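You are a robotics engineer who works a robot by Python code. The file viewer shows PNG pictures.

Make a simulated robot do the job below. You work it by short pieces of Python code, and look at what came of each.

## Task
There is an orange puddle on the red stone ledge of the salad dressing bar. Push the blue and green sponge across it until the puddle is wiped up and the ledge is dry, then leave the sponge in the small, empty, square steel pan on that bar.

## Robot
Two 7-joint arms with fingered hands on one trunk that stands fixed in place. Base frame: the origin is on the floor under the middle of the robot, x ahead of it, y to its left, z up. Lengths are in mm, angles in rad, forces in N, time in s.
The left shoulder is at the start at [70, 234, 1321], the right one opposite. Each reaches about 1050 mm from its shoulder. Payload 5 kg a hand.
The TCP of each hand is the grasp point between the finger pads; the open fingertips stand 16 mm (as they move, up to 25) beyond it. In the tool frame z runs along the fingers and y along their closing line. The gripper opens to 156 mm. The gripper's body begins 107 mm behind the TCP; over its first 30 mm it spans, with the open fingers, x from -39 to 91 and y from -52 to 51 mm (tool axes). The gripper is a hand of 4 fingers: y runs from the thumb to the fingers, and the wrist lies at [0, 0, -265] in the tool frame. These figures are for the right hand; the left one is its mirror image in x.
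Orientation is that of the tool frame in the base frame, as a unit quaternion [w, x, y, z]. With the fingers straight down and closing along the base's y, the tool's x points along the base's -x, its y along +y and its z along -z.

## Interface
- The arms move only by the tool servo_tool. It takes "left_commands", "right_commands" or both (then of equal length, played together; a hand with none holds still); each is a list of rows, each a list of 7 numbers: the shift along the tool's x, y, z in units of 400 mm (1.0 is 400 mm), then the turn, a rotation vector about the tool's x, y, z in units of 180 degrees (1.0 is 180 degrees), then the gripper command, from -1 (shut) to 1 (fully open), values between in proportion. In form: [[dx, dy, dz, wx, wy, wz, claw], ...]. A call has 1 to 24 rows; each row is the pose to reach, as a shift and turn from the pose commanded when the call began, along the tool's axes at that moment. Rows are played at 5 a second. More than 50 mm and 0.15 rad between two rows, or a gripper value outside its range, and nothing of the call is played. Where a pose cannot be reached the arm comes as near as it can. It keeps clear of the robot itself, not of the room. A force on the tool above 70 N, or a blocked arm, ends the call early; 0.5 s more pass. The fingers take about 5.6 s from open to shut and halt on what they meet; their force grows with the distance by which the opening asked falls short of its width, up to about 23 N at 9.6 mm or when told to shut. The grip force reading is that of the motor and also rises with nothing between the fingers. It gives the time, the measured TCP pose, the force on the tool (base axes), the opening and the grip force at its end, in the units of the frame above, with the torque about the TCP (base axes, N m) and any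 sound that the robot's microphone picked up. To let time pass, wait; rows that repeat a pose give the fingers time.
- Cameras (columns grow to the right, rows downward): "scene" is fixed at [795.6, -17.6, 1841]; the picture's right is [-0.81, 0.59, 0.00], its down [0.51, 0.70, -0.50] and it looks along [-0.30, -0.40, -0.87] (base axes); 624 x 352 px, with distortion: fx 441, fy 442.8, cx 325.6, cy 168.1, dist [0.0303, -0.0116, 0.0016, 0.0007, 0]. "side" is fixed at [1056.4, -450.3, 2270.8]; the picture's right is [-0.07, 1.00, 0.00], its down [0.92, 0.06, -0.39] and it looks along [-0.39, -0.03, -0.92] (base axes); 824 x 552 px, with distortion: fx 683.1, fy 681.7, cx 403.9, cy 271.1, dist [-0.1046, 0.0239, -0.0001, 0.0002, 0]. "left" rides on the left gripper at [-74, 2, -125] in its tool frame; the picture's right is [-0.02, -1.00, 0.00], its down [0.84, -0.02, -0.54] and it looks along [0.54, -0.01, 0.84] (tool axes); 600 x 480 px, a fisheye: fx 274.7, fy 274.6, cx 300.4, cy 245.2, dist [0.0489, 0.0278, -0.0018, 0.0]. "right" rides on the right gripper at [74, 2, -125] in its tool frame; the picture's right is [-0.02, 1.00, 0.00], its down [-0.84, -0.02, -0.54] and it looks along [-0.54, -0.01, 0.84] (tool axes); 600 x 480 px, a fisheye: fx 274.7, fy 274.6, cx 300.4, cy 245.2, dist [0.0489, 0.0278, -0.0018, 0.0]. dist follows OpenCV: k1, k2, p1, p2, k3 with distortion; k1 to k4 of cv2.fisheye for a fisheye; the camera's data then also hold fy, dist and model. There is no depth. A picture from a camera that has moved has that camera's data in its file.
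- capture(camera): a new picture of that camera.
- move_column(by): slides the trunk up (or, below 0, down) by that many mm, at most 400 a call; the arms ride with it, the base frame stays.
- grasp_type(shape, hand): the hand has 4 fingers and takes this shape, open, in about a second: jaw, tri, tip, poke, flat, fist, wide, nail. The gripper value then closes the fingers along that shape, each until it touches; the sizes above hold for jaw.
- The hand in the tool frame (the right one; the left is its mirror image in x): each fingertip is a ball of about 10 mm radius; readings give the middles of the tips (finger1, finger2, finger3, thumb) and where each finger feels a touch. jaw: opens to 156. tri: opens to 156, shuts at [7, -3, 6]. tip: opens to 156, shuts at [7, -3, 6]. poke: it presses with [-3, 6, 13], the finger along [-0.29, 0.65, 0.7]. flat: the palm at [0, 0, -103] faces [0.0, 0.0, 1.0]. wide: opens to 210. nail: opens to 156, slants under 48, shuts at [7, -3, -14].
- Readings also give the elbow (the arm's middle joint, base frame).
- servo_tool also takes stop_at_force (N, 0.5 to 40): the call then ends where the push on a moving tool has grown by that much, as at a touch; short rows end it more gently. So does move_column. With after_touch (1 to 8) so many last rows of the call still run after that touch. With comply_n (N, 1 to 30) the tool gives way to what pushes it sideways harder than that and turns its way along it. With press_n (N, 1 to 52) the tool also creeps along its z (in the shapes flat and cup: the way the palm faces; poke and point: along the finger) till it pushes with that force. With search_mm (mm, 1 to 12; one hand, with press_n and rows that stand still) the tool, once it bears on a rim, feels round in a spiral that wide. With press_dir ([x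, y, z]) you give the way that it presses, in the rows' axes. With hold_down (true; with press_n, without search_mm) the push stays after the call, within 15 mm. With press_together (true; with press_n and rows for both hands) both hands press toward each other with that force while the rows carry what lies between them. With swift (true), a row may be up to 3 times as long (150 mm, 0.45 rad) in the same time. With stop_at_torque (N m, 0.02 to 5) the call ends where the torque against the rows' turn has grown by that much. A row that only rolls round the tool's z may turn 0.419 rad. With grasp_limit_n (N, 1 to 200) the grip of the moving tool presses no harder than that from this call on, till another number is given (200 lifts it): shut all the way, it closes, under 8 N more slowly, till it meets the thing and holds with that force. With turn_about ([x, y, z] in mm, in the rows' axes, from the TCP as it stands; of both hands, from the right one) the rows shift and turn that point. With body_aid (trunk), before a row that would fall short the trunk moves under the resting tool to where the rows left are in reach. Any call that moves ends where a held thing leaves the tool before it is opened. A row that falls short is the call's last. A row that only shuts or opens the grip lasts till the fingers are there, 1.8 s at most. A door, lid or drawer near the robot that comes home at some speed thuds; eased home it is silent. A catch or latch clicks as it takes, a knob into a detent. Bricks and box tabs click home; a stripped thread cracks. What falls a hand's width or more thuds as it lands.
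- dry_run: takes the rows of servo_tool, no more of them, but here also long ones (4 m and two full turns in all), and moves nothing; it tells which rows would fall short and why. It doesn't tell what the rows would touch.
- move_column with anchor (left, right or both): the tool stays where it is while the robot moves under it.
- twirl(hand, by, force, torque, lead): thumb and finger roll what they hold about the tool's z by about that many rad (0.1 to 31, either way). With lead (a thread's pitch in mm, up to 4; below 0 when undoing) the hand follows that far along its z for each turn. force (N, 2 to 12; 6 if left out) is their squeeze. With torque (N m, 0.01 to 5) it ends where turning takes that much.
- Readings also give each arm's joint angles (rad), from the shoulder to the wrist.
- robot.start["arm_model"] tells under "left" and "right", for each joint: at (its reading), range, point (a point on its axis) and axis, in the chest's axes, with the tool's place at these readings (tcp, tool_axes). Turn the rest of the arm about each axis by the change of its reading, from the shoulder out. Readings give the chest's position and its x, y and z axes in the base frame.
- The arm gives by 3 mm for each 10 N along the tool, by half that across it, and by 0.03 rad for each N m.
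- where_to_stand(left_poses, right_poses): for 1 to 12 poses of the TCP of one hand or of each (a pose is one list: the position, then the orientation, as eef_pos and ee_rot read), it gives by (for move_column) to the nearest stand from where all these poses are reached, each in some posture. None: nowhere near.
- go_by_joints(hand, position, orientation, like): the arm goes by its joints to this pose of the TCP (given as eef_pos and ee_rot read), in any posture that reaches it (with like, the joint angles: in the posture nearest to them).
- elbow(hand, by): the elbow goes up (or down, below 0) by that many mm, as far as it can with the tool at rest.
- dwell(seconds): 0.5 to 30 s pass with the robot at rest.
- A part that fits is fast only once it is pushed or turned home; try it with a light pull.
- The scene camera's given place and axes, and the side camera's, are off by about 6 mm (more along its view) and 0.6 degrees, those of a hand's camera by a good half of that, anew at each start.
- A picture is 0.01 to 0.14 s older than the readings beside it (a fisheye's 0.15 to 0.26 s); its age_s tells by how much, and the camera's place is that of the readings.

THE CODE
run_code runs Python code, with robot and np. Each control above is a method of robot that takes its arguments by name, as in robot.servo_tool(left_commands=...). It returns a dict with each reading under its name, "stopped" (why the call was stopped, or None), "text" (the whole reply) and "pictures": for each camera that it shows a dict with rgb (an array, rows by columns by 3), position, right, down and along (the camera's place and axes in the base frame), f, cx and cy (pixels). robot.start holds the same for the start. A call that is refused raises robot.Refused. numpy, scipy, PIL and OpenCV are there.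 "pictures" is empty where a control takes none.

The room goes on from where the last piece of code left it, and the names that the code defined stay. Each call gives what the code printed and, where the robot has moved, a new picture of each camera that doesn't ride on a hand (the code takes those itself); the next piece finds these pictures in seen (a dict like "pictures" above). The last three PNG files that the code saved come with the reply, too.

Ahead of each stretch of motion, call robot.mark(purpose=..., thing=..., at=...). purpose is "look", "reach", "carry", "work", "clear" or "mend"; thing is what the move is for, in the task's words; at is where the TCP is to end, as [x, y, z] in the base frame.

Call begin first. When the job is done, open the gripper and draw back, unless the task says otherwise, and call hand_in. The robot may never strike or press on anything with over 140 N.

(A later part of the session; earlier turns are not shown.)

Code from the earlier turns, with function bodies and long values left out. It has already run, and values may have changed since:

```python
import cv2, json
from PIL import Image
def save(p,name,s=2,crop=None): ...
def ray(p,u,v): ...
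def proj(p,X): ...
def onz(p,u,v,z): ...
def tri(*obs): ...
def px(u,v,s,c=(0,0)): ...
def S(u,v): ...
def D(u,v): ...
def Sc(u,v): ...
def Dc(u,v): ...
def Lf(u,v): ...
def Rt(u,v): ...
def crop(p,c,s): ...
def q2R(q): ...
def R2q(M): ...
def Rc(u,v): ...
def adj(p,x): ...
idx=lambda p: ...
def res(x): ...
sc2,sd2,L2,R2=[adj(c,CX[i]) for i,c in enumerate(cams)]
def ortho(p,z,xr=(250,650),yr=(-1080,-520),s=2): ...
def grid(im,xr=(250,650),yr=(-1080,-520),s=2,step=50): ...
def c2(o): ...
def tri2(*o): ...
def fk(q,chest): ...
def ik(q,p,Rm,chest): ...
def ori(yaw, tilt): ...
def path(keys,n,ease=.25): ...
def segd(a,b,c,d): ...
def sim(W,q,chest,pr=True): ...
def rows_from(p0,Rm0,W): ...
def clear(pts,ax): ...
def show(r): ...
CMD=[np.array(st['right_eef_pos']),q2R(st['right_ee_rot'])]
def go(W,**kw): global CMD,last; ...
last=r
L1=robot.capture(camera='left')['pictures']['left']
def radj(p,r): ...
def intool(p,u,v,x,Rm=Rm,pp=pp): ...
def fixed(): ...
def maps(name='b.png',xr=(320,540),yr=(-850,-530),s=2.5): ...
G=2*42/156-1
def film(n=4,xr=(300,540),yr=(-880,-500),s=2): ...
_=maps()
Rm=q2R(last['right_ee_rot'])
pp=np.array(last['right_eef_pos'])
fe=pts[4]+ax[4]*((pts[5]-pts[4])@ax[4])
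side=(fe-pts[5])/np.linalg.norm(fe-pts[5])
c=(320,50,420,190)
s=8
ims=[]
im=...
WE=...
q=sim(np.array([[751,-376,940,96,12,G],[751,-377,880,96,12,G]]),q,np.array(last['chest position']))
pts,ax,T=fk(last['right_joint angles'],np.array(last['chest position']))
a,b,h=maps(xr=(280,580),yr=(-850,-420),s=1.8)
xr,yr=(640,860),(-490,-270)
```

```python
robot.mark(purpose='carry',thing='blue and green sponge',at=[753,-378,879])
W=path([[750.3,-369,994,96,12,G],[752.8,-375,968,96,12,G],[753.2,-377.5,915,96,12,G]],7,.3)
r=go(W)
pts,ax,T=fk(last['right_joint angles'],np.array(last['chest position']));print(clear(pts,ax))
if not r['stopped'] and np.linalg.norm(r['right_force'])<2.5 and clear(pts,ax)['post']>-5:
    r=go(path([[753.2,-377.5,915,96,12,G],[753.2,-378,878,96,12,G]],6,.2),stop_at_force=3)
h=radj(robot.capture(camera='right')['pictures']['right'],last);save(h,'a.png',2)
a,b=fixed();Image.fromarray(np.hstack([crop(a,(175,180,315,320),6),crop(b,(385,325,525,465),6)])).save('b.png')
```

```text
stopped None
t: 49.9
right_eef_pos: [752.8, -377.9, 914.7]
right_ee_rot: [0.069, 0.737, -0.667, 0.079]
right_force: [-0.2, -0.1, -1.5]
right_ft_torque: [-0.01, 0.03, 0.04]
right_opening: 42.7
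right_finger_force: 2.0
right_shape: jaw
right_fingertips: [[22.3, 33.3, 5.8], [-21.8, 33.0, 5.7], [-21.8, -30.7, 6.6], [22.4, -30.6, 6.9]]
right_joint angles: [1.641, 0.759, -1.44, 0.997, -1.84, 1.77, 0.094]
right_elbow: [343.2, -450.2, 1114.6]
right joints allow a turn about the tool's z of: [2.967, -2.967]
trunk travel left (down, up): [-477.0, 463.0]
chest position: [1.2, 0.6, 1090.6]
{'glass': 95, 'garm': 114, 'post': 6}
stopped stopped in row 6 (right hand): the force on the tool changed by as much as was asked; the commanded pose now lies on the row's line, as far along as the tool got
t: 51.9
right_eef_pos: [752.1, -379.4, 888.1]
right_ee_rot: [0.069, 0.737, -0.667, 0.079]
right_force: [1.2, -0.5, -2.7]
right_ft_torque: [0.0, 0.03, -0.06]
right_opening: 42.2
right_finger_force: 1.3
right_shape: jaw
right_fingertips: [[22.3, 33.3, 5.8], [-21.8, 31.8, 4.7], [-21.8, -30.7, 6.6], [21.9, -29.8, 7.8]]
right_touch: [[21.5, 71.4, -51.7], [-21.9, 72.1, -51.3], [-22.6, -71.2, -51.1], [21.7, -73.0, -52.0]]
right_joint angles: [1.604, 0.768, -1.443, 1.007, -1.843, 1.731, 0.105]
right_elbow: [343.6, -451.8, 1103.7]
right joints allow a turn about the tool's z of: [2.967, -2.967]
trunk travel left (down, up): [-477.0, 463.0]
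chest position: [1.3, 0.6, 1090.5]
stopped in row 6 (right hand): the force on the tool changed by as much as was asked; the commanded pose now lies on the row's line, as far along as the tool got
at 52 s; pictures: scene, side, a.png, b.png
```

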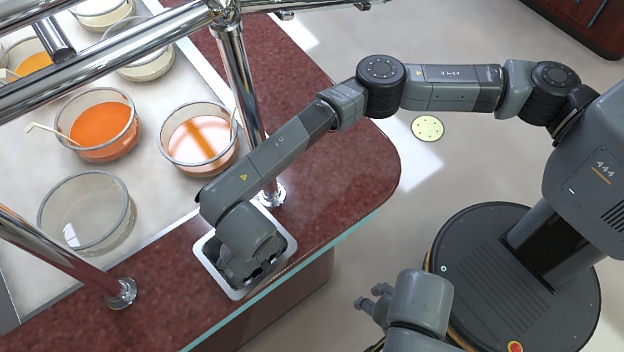

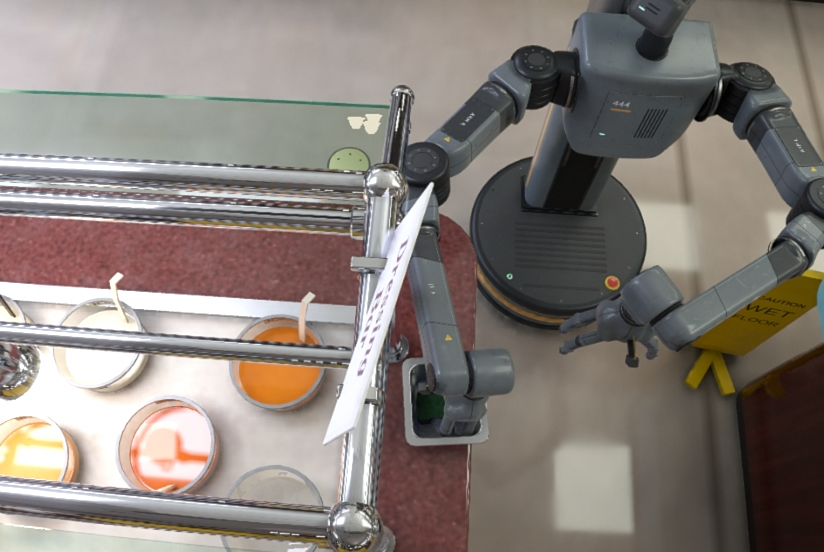

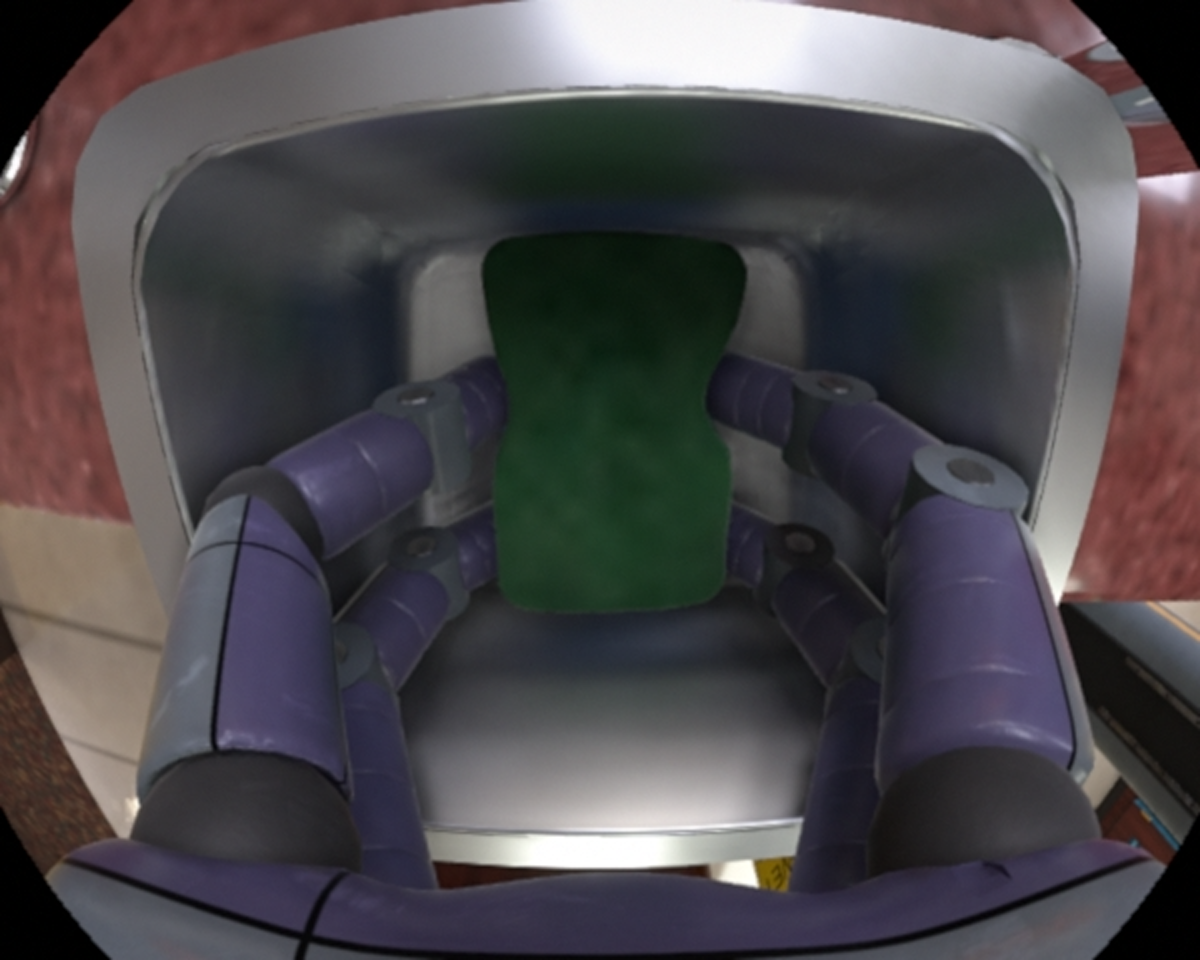

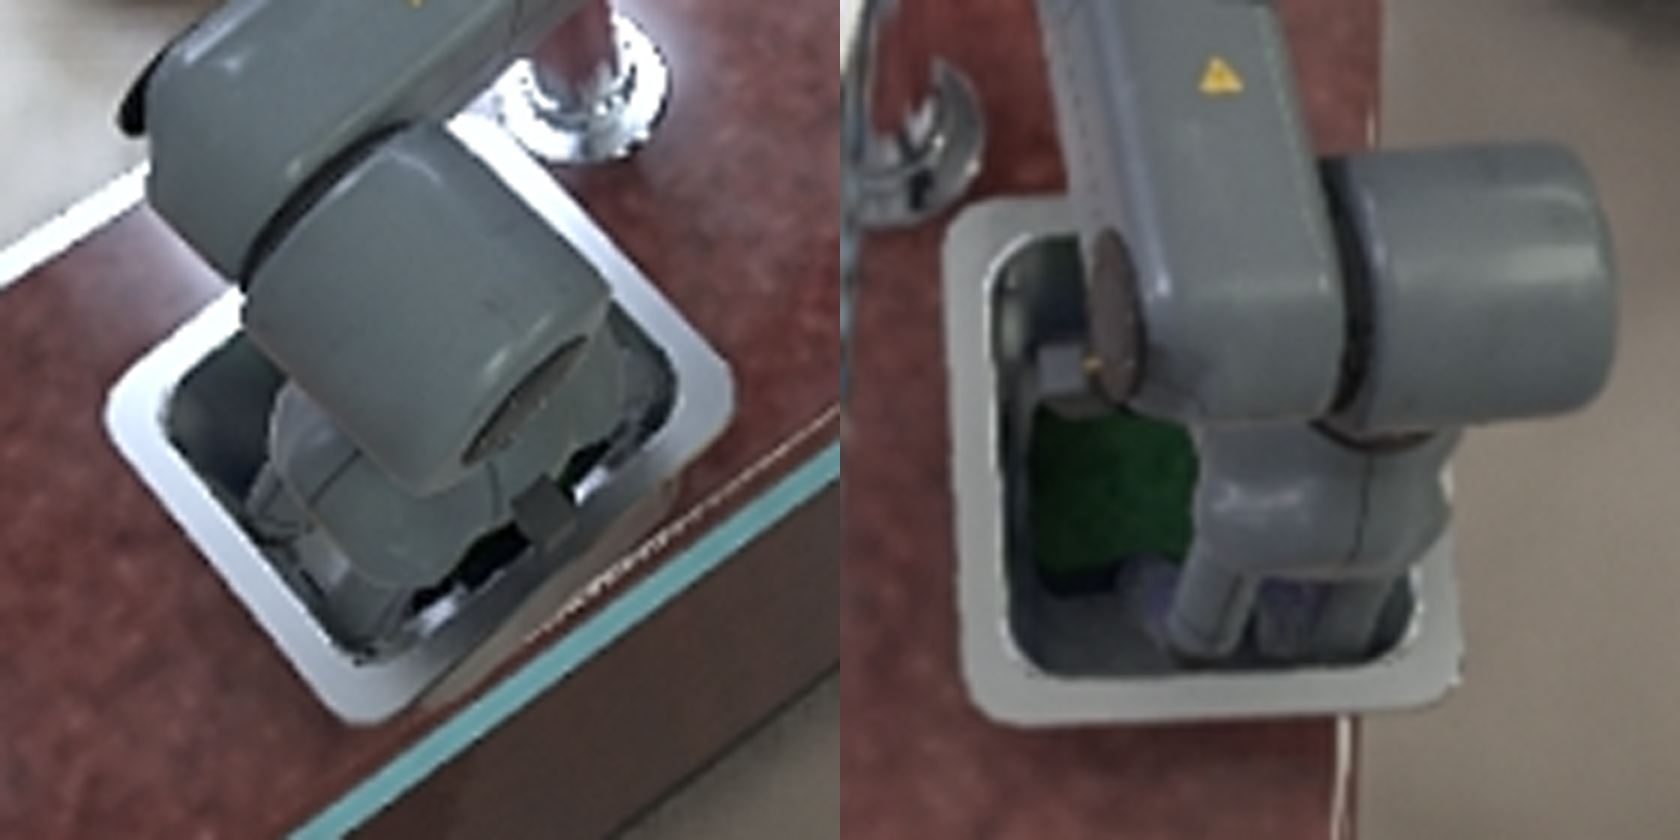

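```python
xr,yr=(640,860),(-490,-270)
Image.fromarray(np.vstack([np.hstack([grid(ortho(p,949,xr,yr,2.5),xr,yr,2.5) for p in(sd2,sc2,L2)]),np.hstack([grid(ortho(p,949,xr,yr,2.5),xr,yr,2.5) for p in(b,a,h)])])).save('a.png')
L3=robot.capture(camera='left')['pictures']['left']
Image.fromarray(np.hstack([crop(L1,(520,20,600,180),6),crop(L3,(520,20,600,180),6)])).save('b.png')
```

```text
at 52 s; pictures: a.png, b.png
```

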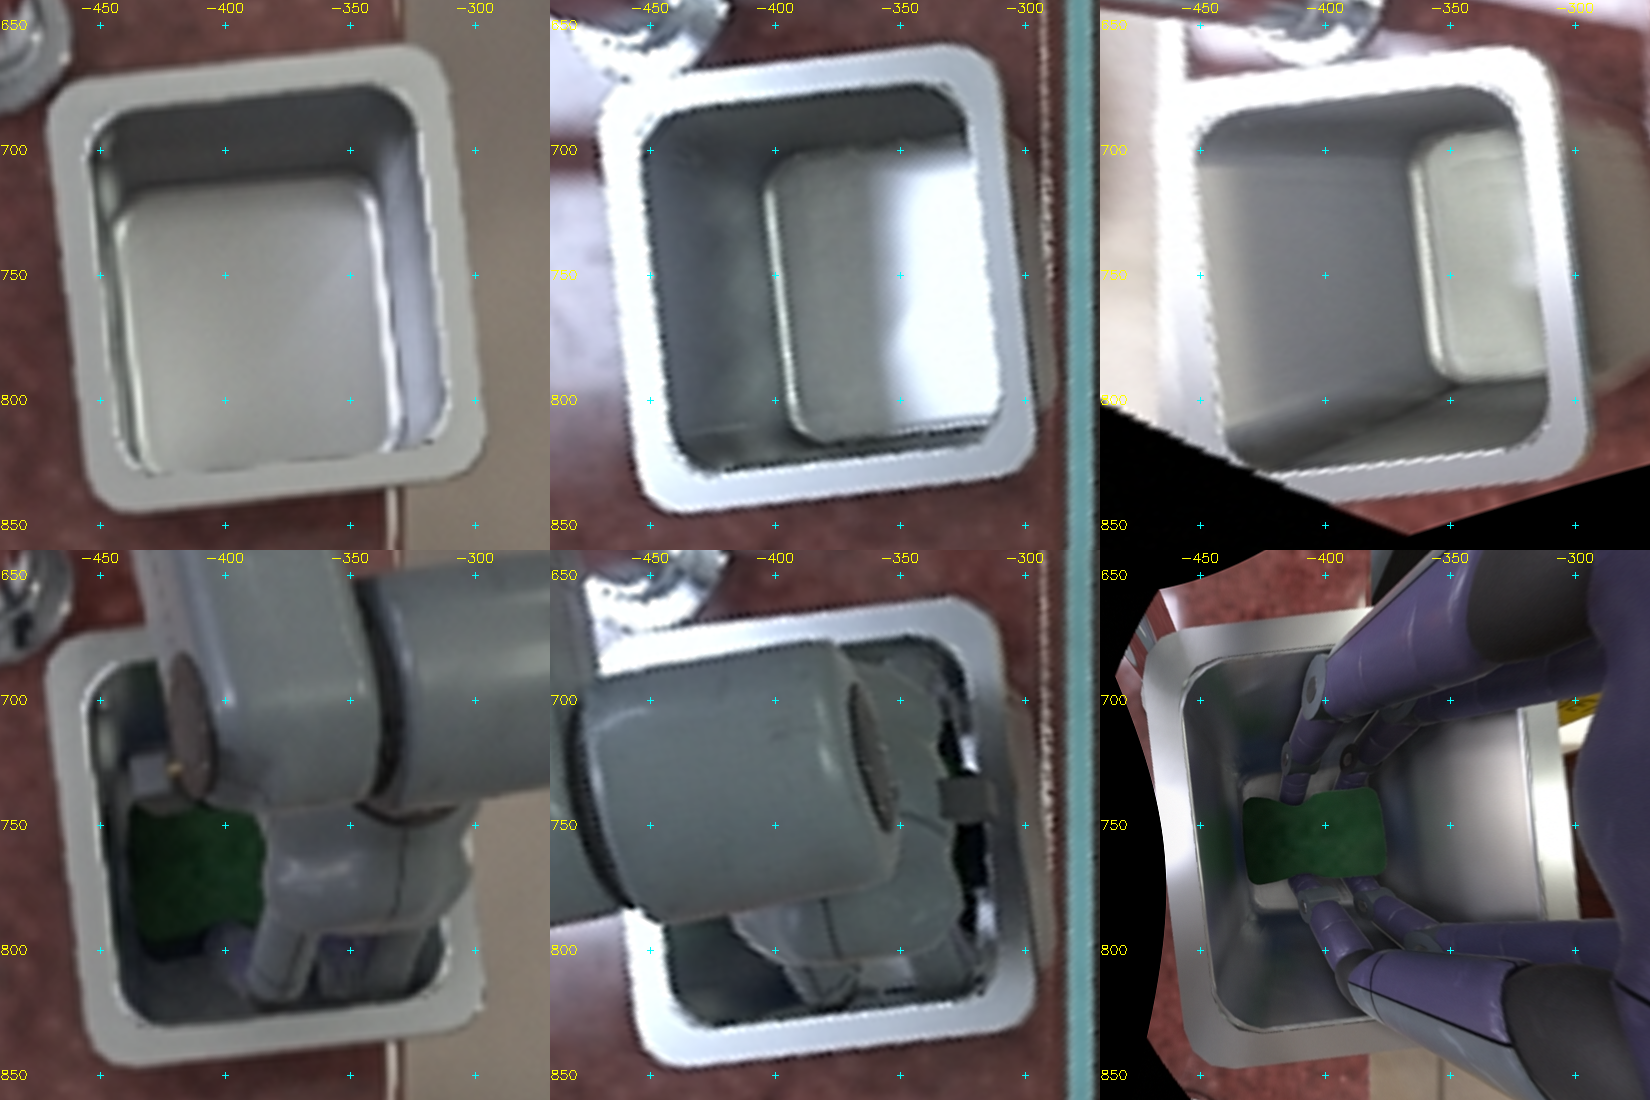

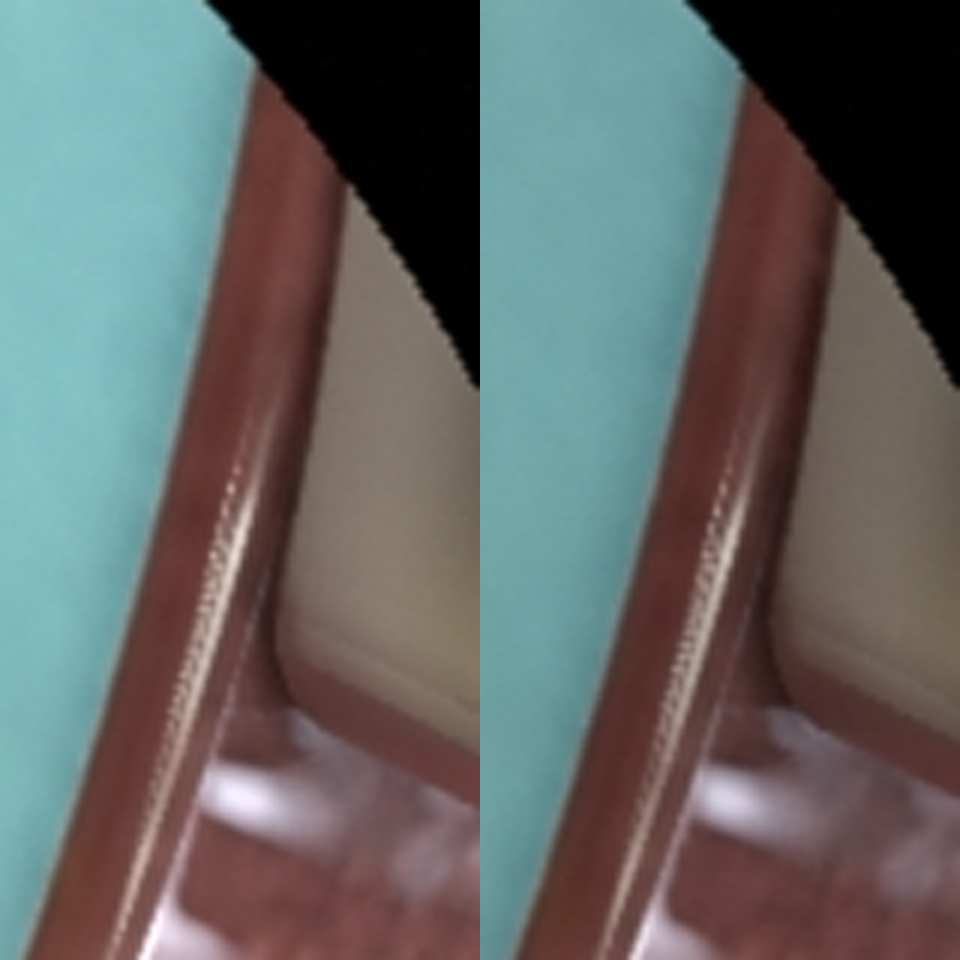

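```python
robot.mark(purpose='mend',thing='blue and green sponge',at=[753,-376,920])
G2=2*35/156-1
r=robot.servo_tool(right_commands=[[0,0,0,0,0,0,G2]]);last=r;show(r)
CMD=[np.array(r['right_eef_pos']),q2R(r['right_ee_rot'])]
if r['right_force'][2]>-2:
    r=go(path([list(CMD[0])+[96,12,G2],[752.8,-376,920,96,12,G2]],5,.3))
h=radj(robot.capture(camera='right')['pictures']['right'],last);save(h,'a.png',2)
a,b=fixed();Image.fromarray(np.hstack([grid(ortho(p,949,xr,yr,2.5),xr,yr,2.5) for p in(b,a,h)])).save('b.png')
```

```text
stopped None
t: 52.6
right_eef_pos: [752.2, -377.8, 888.6]
right_ee_rot: [0.069, 0.737, -0.667, 0.079]
right_force: [-0.5, -0.1, -0.3]
right_mean force: [0.42, 0.0, -0.88]
right_ft_torque: [0.01, 0.03, 0.01]
right_opening: 38.1
right_finger_force: 4.3
right_shape: jaw
right_fingertips: [[21.4, 28.3, 6.0], [-22.9, 28.1, 4.1], [-21.1, -26.1, 6.5], [21.7, -27.1, 6.3]]
right_joint angles: [1.606, 0.768, -1.443, 1.007, -1.841, 1.733, 0.103]
right_elbow: [343.6, -451.8, 1103.7]
right joints allow a turn about the tool's z of: [2.967, -2.967]
trunk travel left (down, up): [-477.0, 463.0]
chest position: [1.2, 0.6, 1090.6]
stopped None
t: 54.0
right_eef_pos: [751.8, -376.1, 921.7]
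right_ee_rot: [0.069, 0.74, -0.664, 0.075]
right_force: [-0.5, 0.4, -0.3]
right_ft_torque: [0.01, -0.02, 0.02]
right_opening: 39.1
right_finger_force: 3.7
right_shape: jaw
right_fingertips: [[21.6, 30.4, 6.7], [-23.1, 31.3, 5.9], [-22.5, -28.0, 6.1], [21.9, -28.0, 6.2]]
right_joint angles: [1.646, 0.75, -1.433, 0.981, -1.838, 1.782, 0.077]
right_elbow: [348.1, -447.4, 1114.8]
right joints allow a turn about the tool's z of: [2.967, -2.967]
trunk travel left (down, up): [-477.0, 463.0]
chest position: [1.2, 0.8, 1090.6]
at 54 s; pictures: scene, side, a.png, b.png
```

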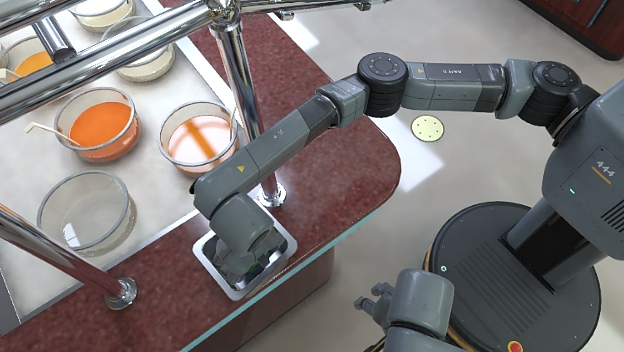

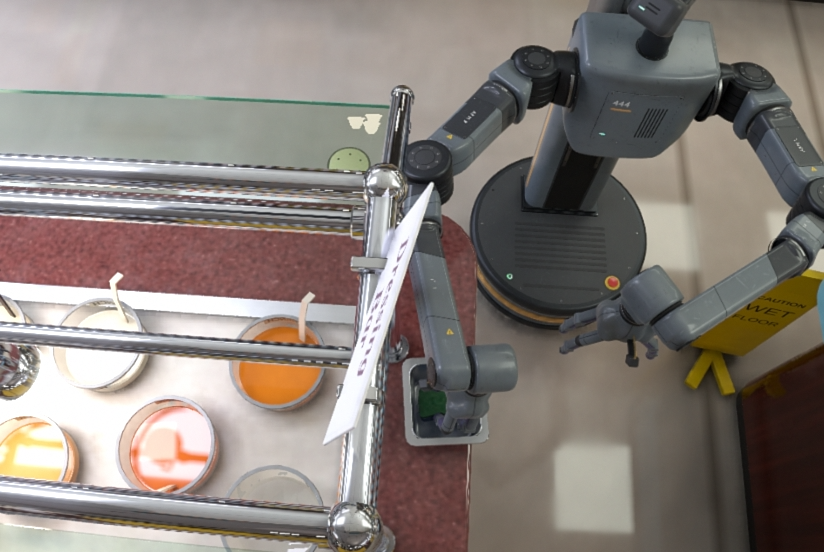

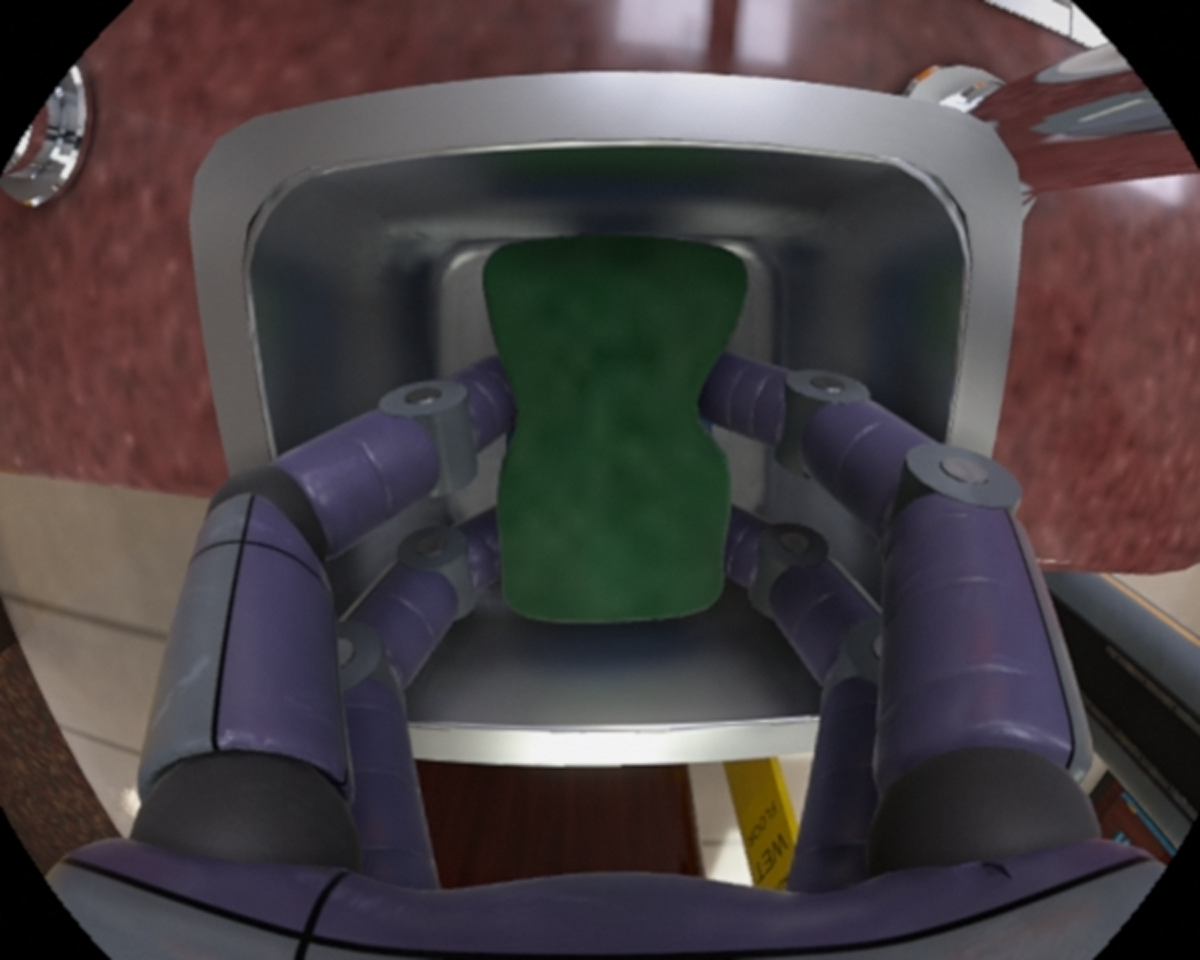

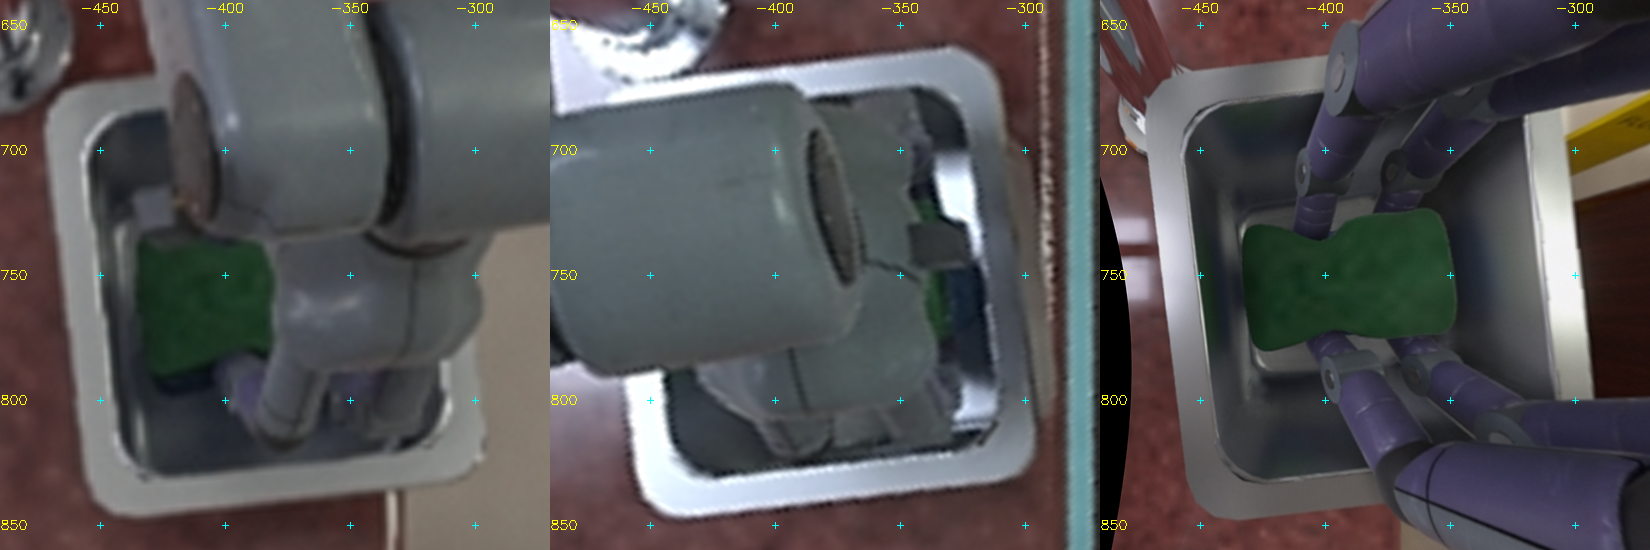

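```python
robot.mark(purpose='clear',thing='blue and green sponge',at=[754,-375,922])
G3=2*68/156-1
r=go(path([[752.8,-376,920,96,12,G2],[754.3,-375,921.5,96,12,G3]],6,.1))
h=radj(robot.capture(camera='right')['pictures']['right'],last);save(h,'a.png',2)
```

```text
stopped None
t: 55.6
right_eef_pos: [753.8, -375.5, 921.7]
right_ee_rot: [0.068, 0.741, -0.663, 0.075]
right_force: [-1.3, -0.8, 0.1]
right_ft_torque: [-0.01, 0.07, 0.01]
right_opening: 68.9
right_finger_force: 0.0
right_shape: jaw
right_fingertips: [[22.6, 44.7, 6.5], [-21.3, 42.6, 6.0], [-21.7, -42.7, 5.8], [22.1, -44.0, 5.8]]
right_touch: [-, [-23.0, 72.5, -33.7], [-21.9, -72.2, -32.6], -]
right_joint angles: [1.648, 0.745, -1.433, 0.972, -1.838, 1.782, 0.075]
right_elbow: [346.5, -448.0, 1118.1]
right joints allow a turn about the tool's z of: [2.967, -2.967]
trunk travel left (down, up): [-477.0, 463.0]
chest position: [1.1, 0.6, 1090.6]
at 56 s; pictures: scene, side, a.png
```

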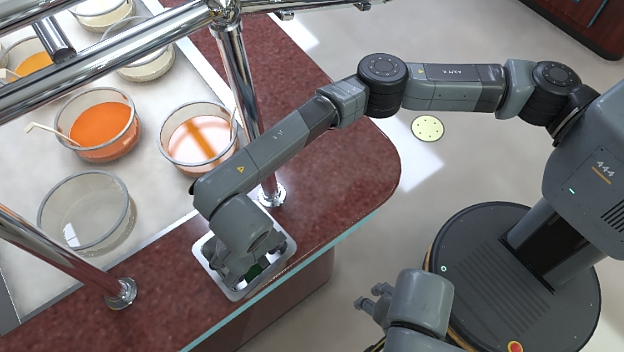

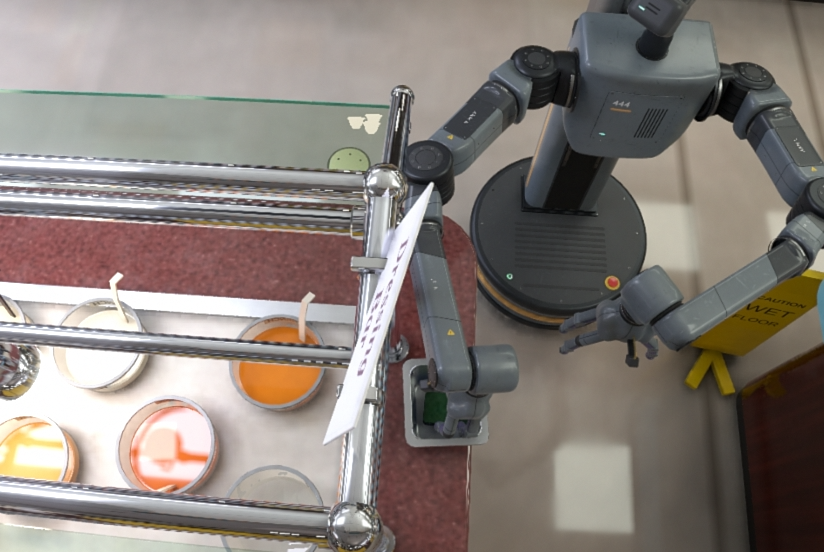

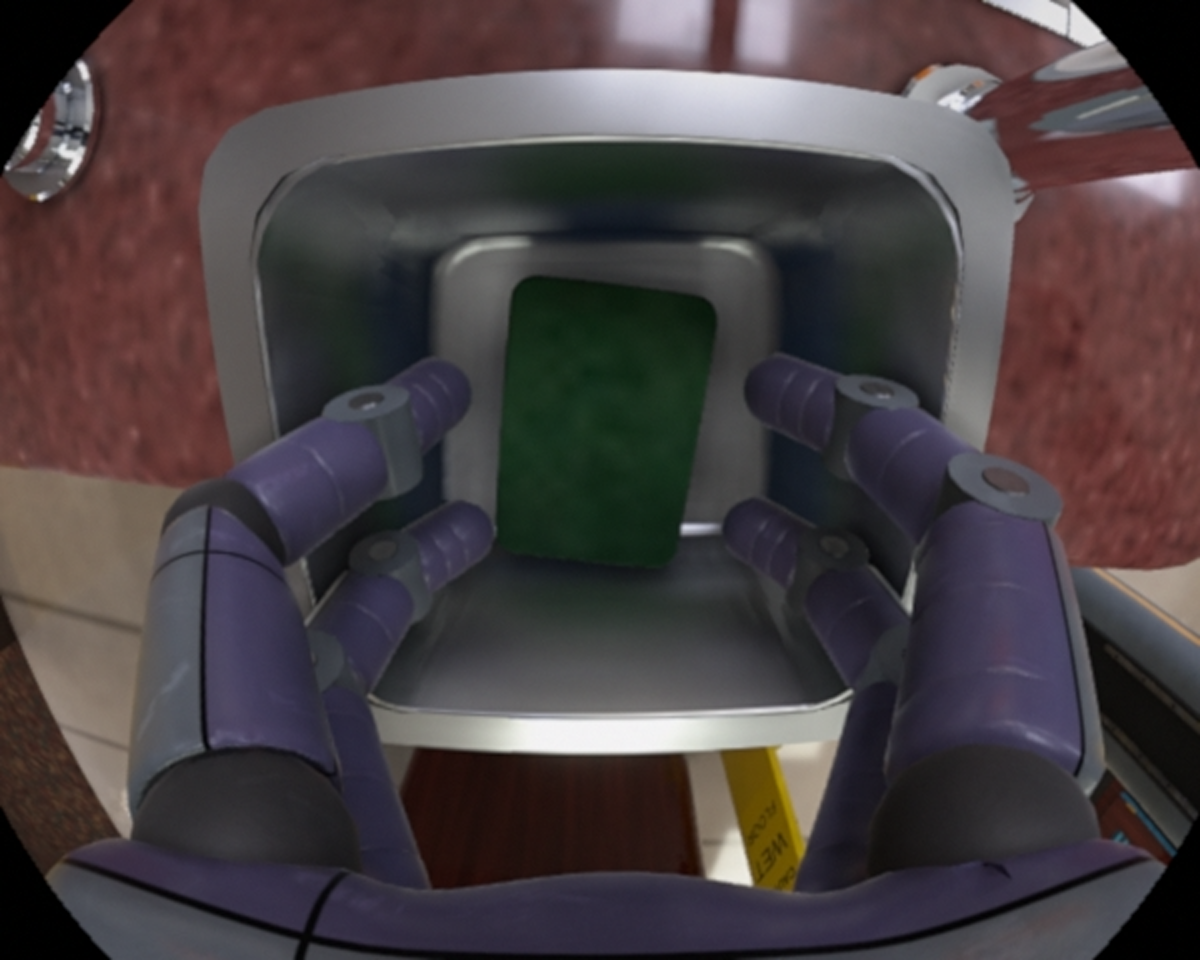

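```python
G4=2*60/156-1
W=path([[754.3,-375,921.5,96,12,G4],[754,-374,945,96,12,G4],[750,-368,992,96,11,-.1],[715,-350,1020,96,8,.2],[655,-335,1028,96,5,.6]],12,.3)
q=np.array(last['right_joint angles']);chn=np.array(last['chest position']);ok=True
for w in W:
    q,e=ik(q,w[:3],ori(w[3],w[4]),chn);c=clear(*fk(q,chn)[:2]);print(w.round(1),c,q[5].round(2));ok&=min(c.values())>0
d=robot.dry_run(right_commands=rows_from(*CMD,W));print(d['text'])
if ok and 'every row is in reach' in d['text']:
    robot.mark(purpose='clear',thing='square steel pan',at=[655,-335,1028])
    r=go(W)
h=radj(robot.capture(camera='right')['pictures']['right'],last);save(h,'a.png',2)
a,b=fixed();Image.fromarray(np.vstack([np.hstack([grid(ortho(p,949,xr,yr,2.5),xr,yr,2.5) for p in pp_]) for pp_ in((sd2,sc2),(b,a))])).save('b.png')
f4=film(xr=(280,580),yr=(-1000,-440),s=2)
Image.fromarray(np.vstack([f4,np.hstack([ortho(p,850,(280,580),(-1000,-440),2) for p in(b,a)])])).save('c.png')
```

```text
[ 754.3 -374.9  926.3   96.    12.    -0.2] {'glass': 93, 'garm': 111, 'post': 7} 1.79
[ 754.2 -374.5  936.6   96.    12.    -0.2] {'glass': 90, 'garm': 108, 'post': 8} 1.8
[ 753.8 -373.5  952.6   96.    12.    -0.2] {'glass': 86, 'garm': 103, 'post': 9} 1.82
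[ 752.5 -371.3  973.8   96.    11.6   -0.2] {'glass': 80, 'garm': 96, 'post': 10} 1.85
[ 750.  -368.   991.9   96.    11.    -0.1] {'glass': 75, 'garm': 91, 'post': 12} 1.88
[ 740.1 -361.5 1006.3   96.     9.9    0. ] {'glass': 69, 'garm': 85, 'post': 13} 1.91
[ 722.5 -353.  1017.3   96.     8.5    0.1] {'glass': 62, 'garm': 80, 'post': 14} 1.94
[ 705.3 -346.7 1022.4   96.     7.4    0.3] {'glass': 59, 'garm': 78, 'post': 15} 1.95
[ 686.9 -341.4 1025.7   96.     6.4    0.4] {'glass': 57, 'garm': 78, 'post': 17} 1.97
[ 671.1 -337.8 1027.4   96.     5.6    0.5] {'glass': 57, 'garm': 75, 'post': 19} 1.98
[ 660.2 -335.8 1027.9   96.     5.2    0.6] {'glass': 56, 'garm': 74, 'post': 21} 1.98
[ 655.  -335.  1028.    96.     5.     0.6] {'glass': 55, 'garm': 73, 'post': 22} 1.98
every row is in reach
right fingertips at the last pose, as now bent (base frame): [[614.0, -362.0, 1025.0], [611.0, -318.0, 1021.0], [698.0, -309.0, 1021.0], [702.0, -352.0, 1024.0]]
stopped None
t: 59.0
right_eef_pos: [655.8, -335.5, 1028.2]
right_ee_rot: [0.031, 0.746, -0.665, 0.033]
right_force: [0.1, -0.8, -0.6]
right_ft_torque: [0.01, 0.01, -0.03]
right_opening: 123.0
right_finger_force: 0.1
right_shape: jaw
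right_fingertips: [[21.3, 71.6, 5.7], [-22.3, 70.7, 7.2], [-22.1, -71.0, 7.2], [21.6, -71.8, 6.6]]
right_joint angles: [1.806, 0.929, -1.435, 1.302, -1.611, 1.948, 0.246]
right_elbow: [298.6, -497.1, 1152.1]
right joints allow a turn about the tool's z of: [2.618, -3.142]
trunk travel left (down, up): [-477.0, 463.0]
chest position: [1.3, 0.6, 1090.8]
side near 1.69 far 1.93 ref 1.64 1.92
scene near -0.64 far -1.86 ref -6.11 -0.83
at 59 s; pictures: scene, side, a.png, b.png
```

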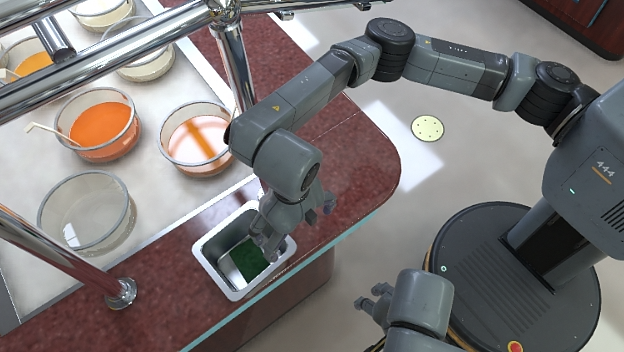

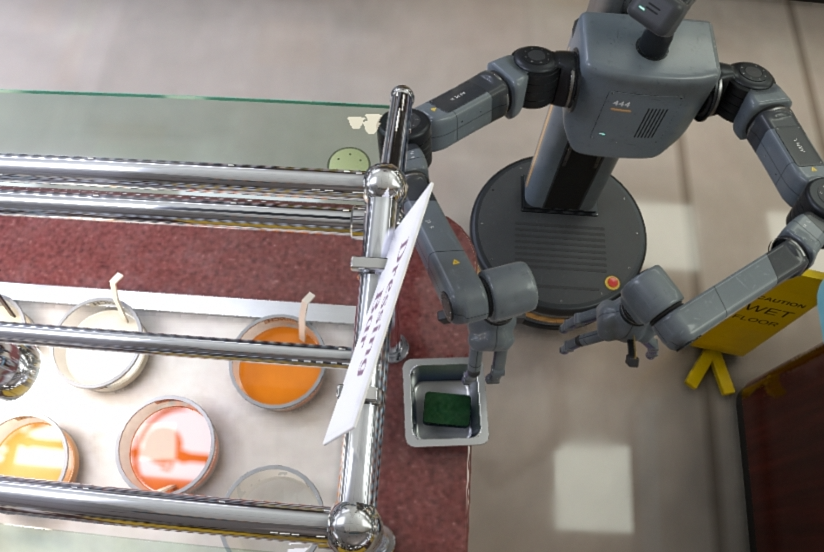

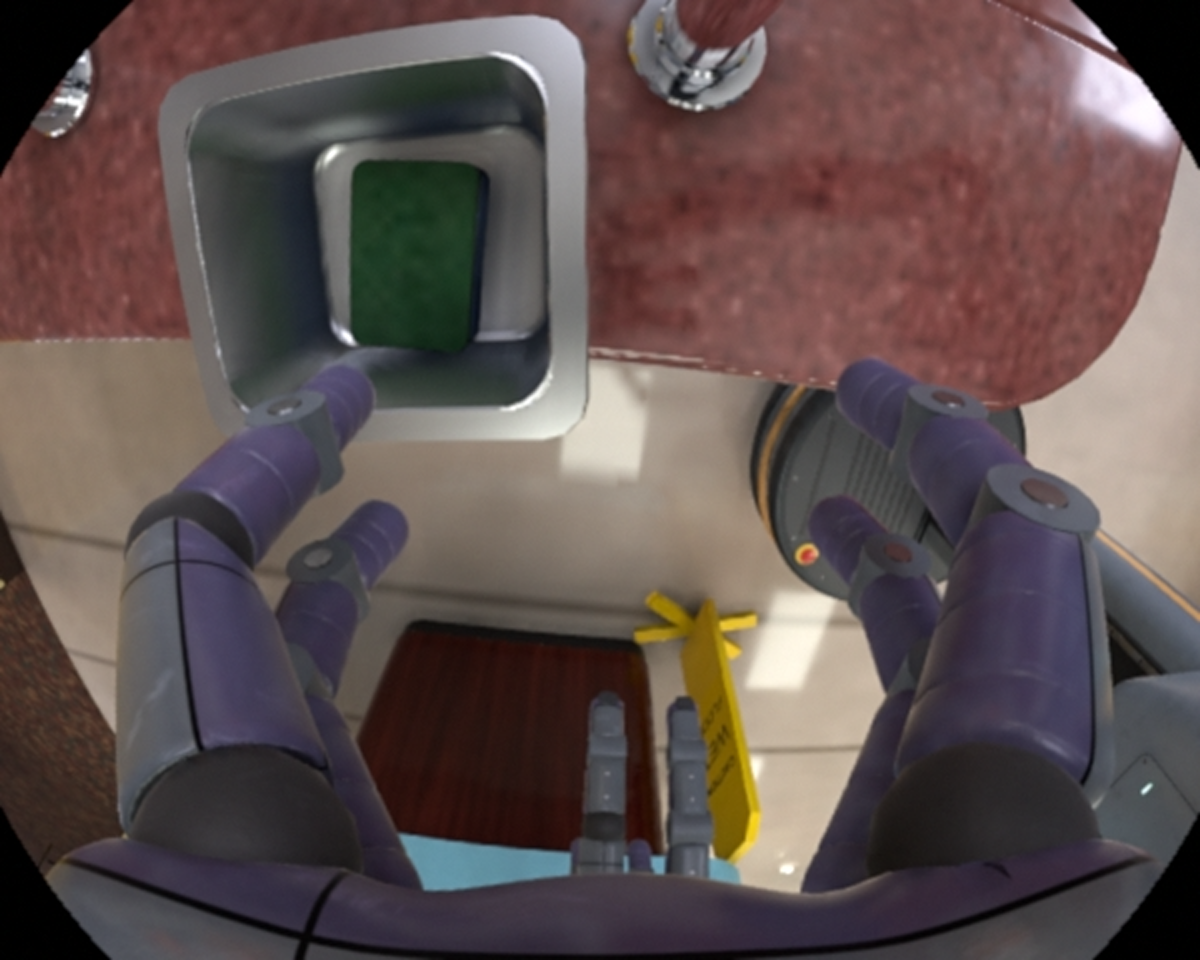

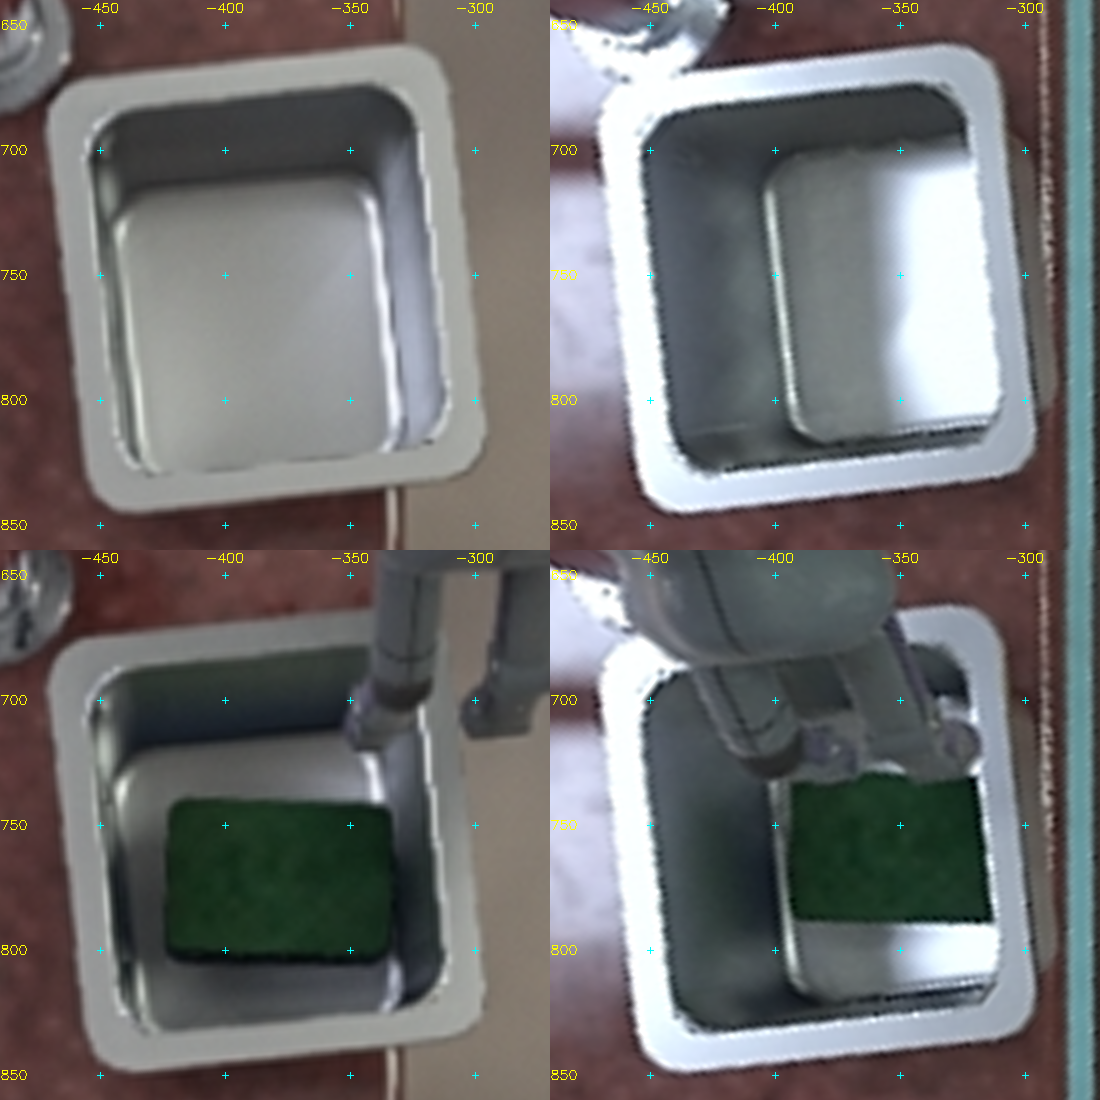

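View /workdir/runs/start0/c.png

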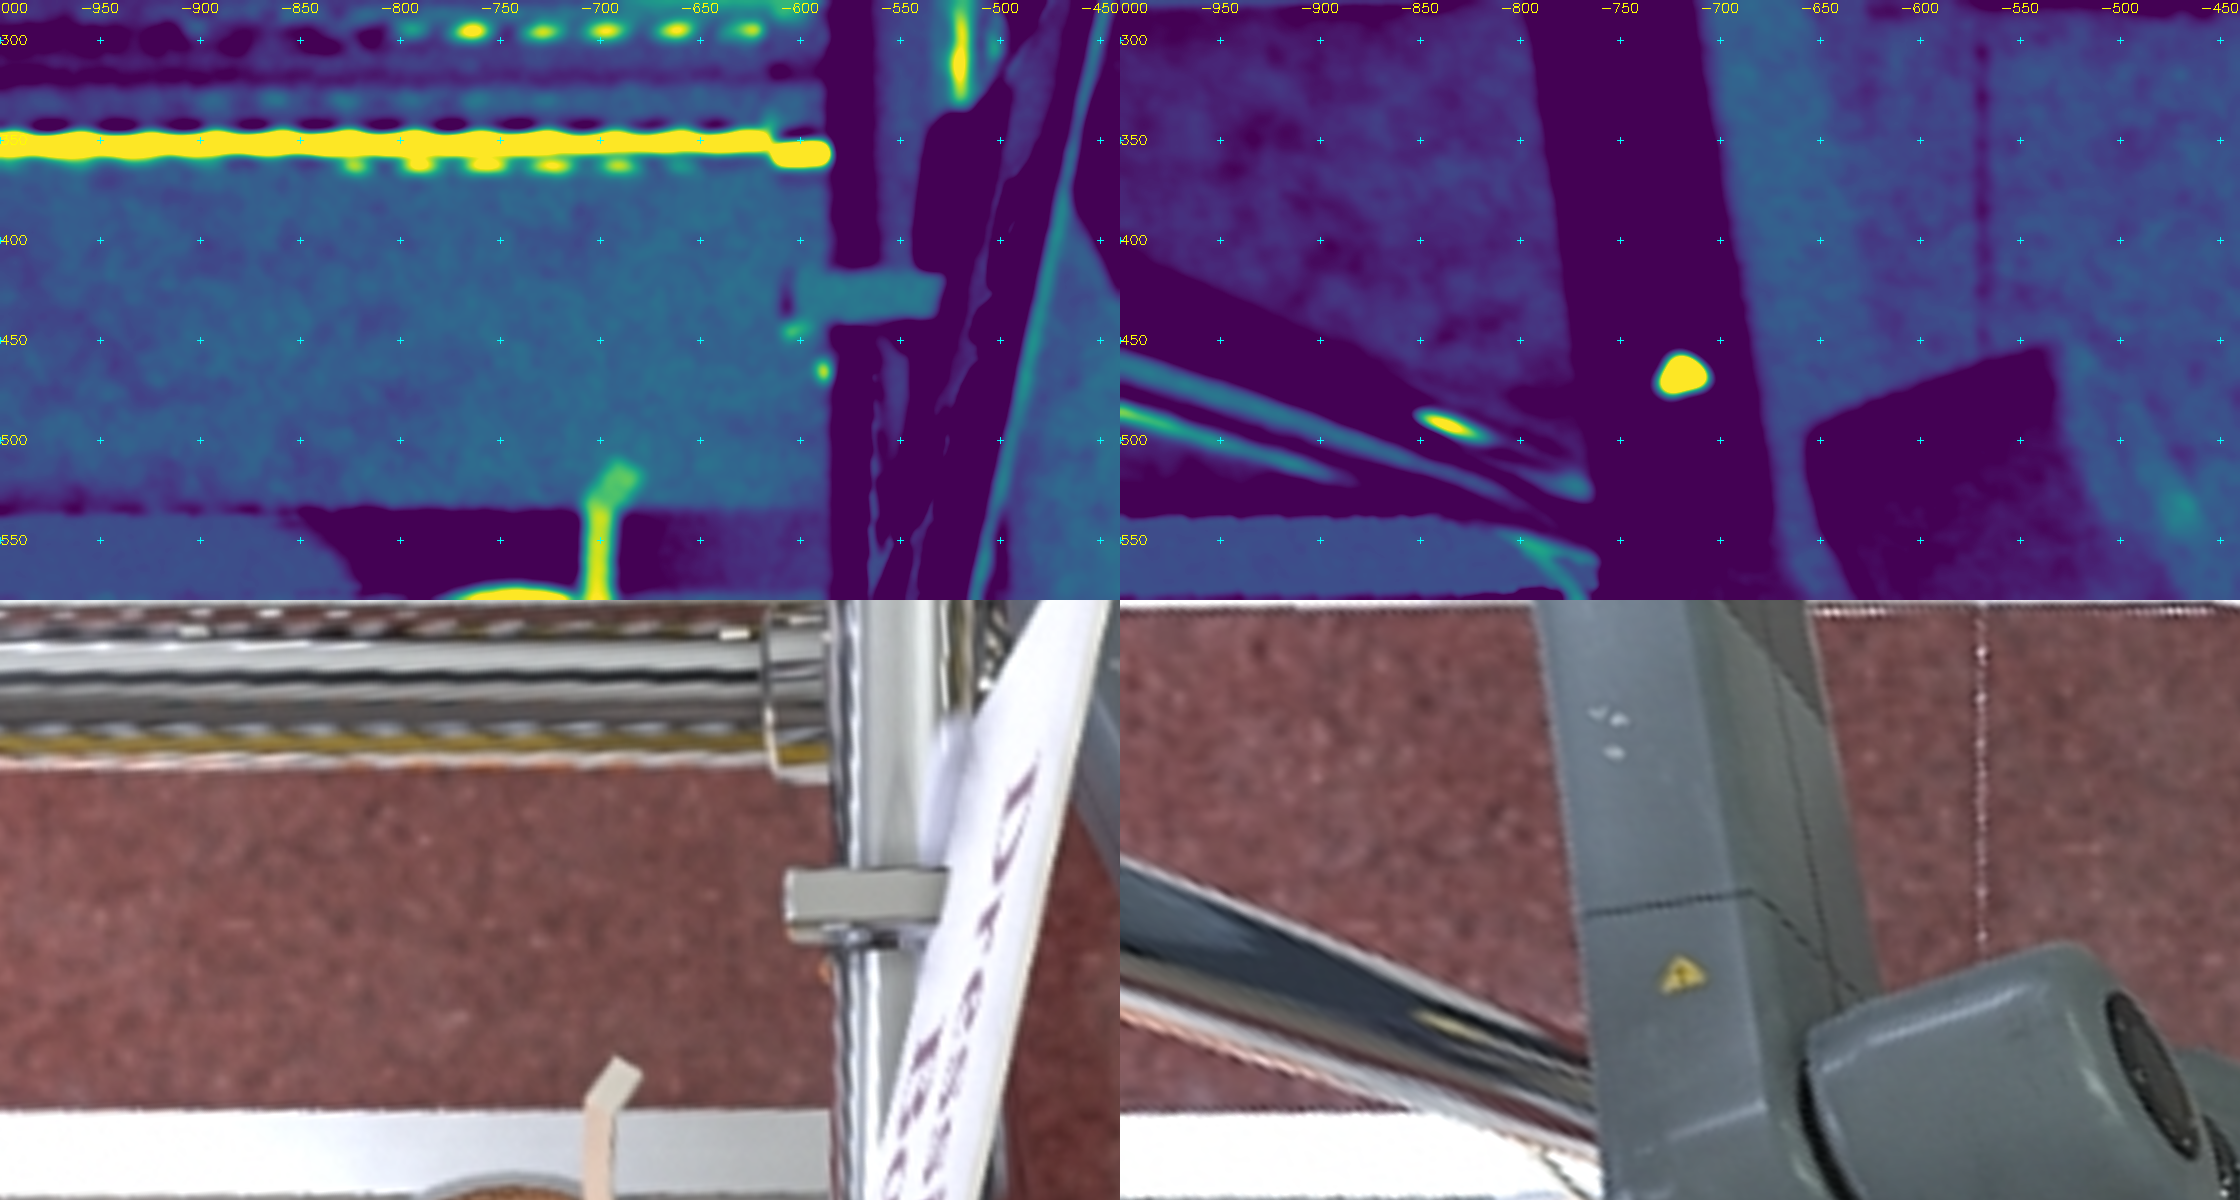

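Request:
hand_in()

```text
Handed in.
```

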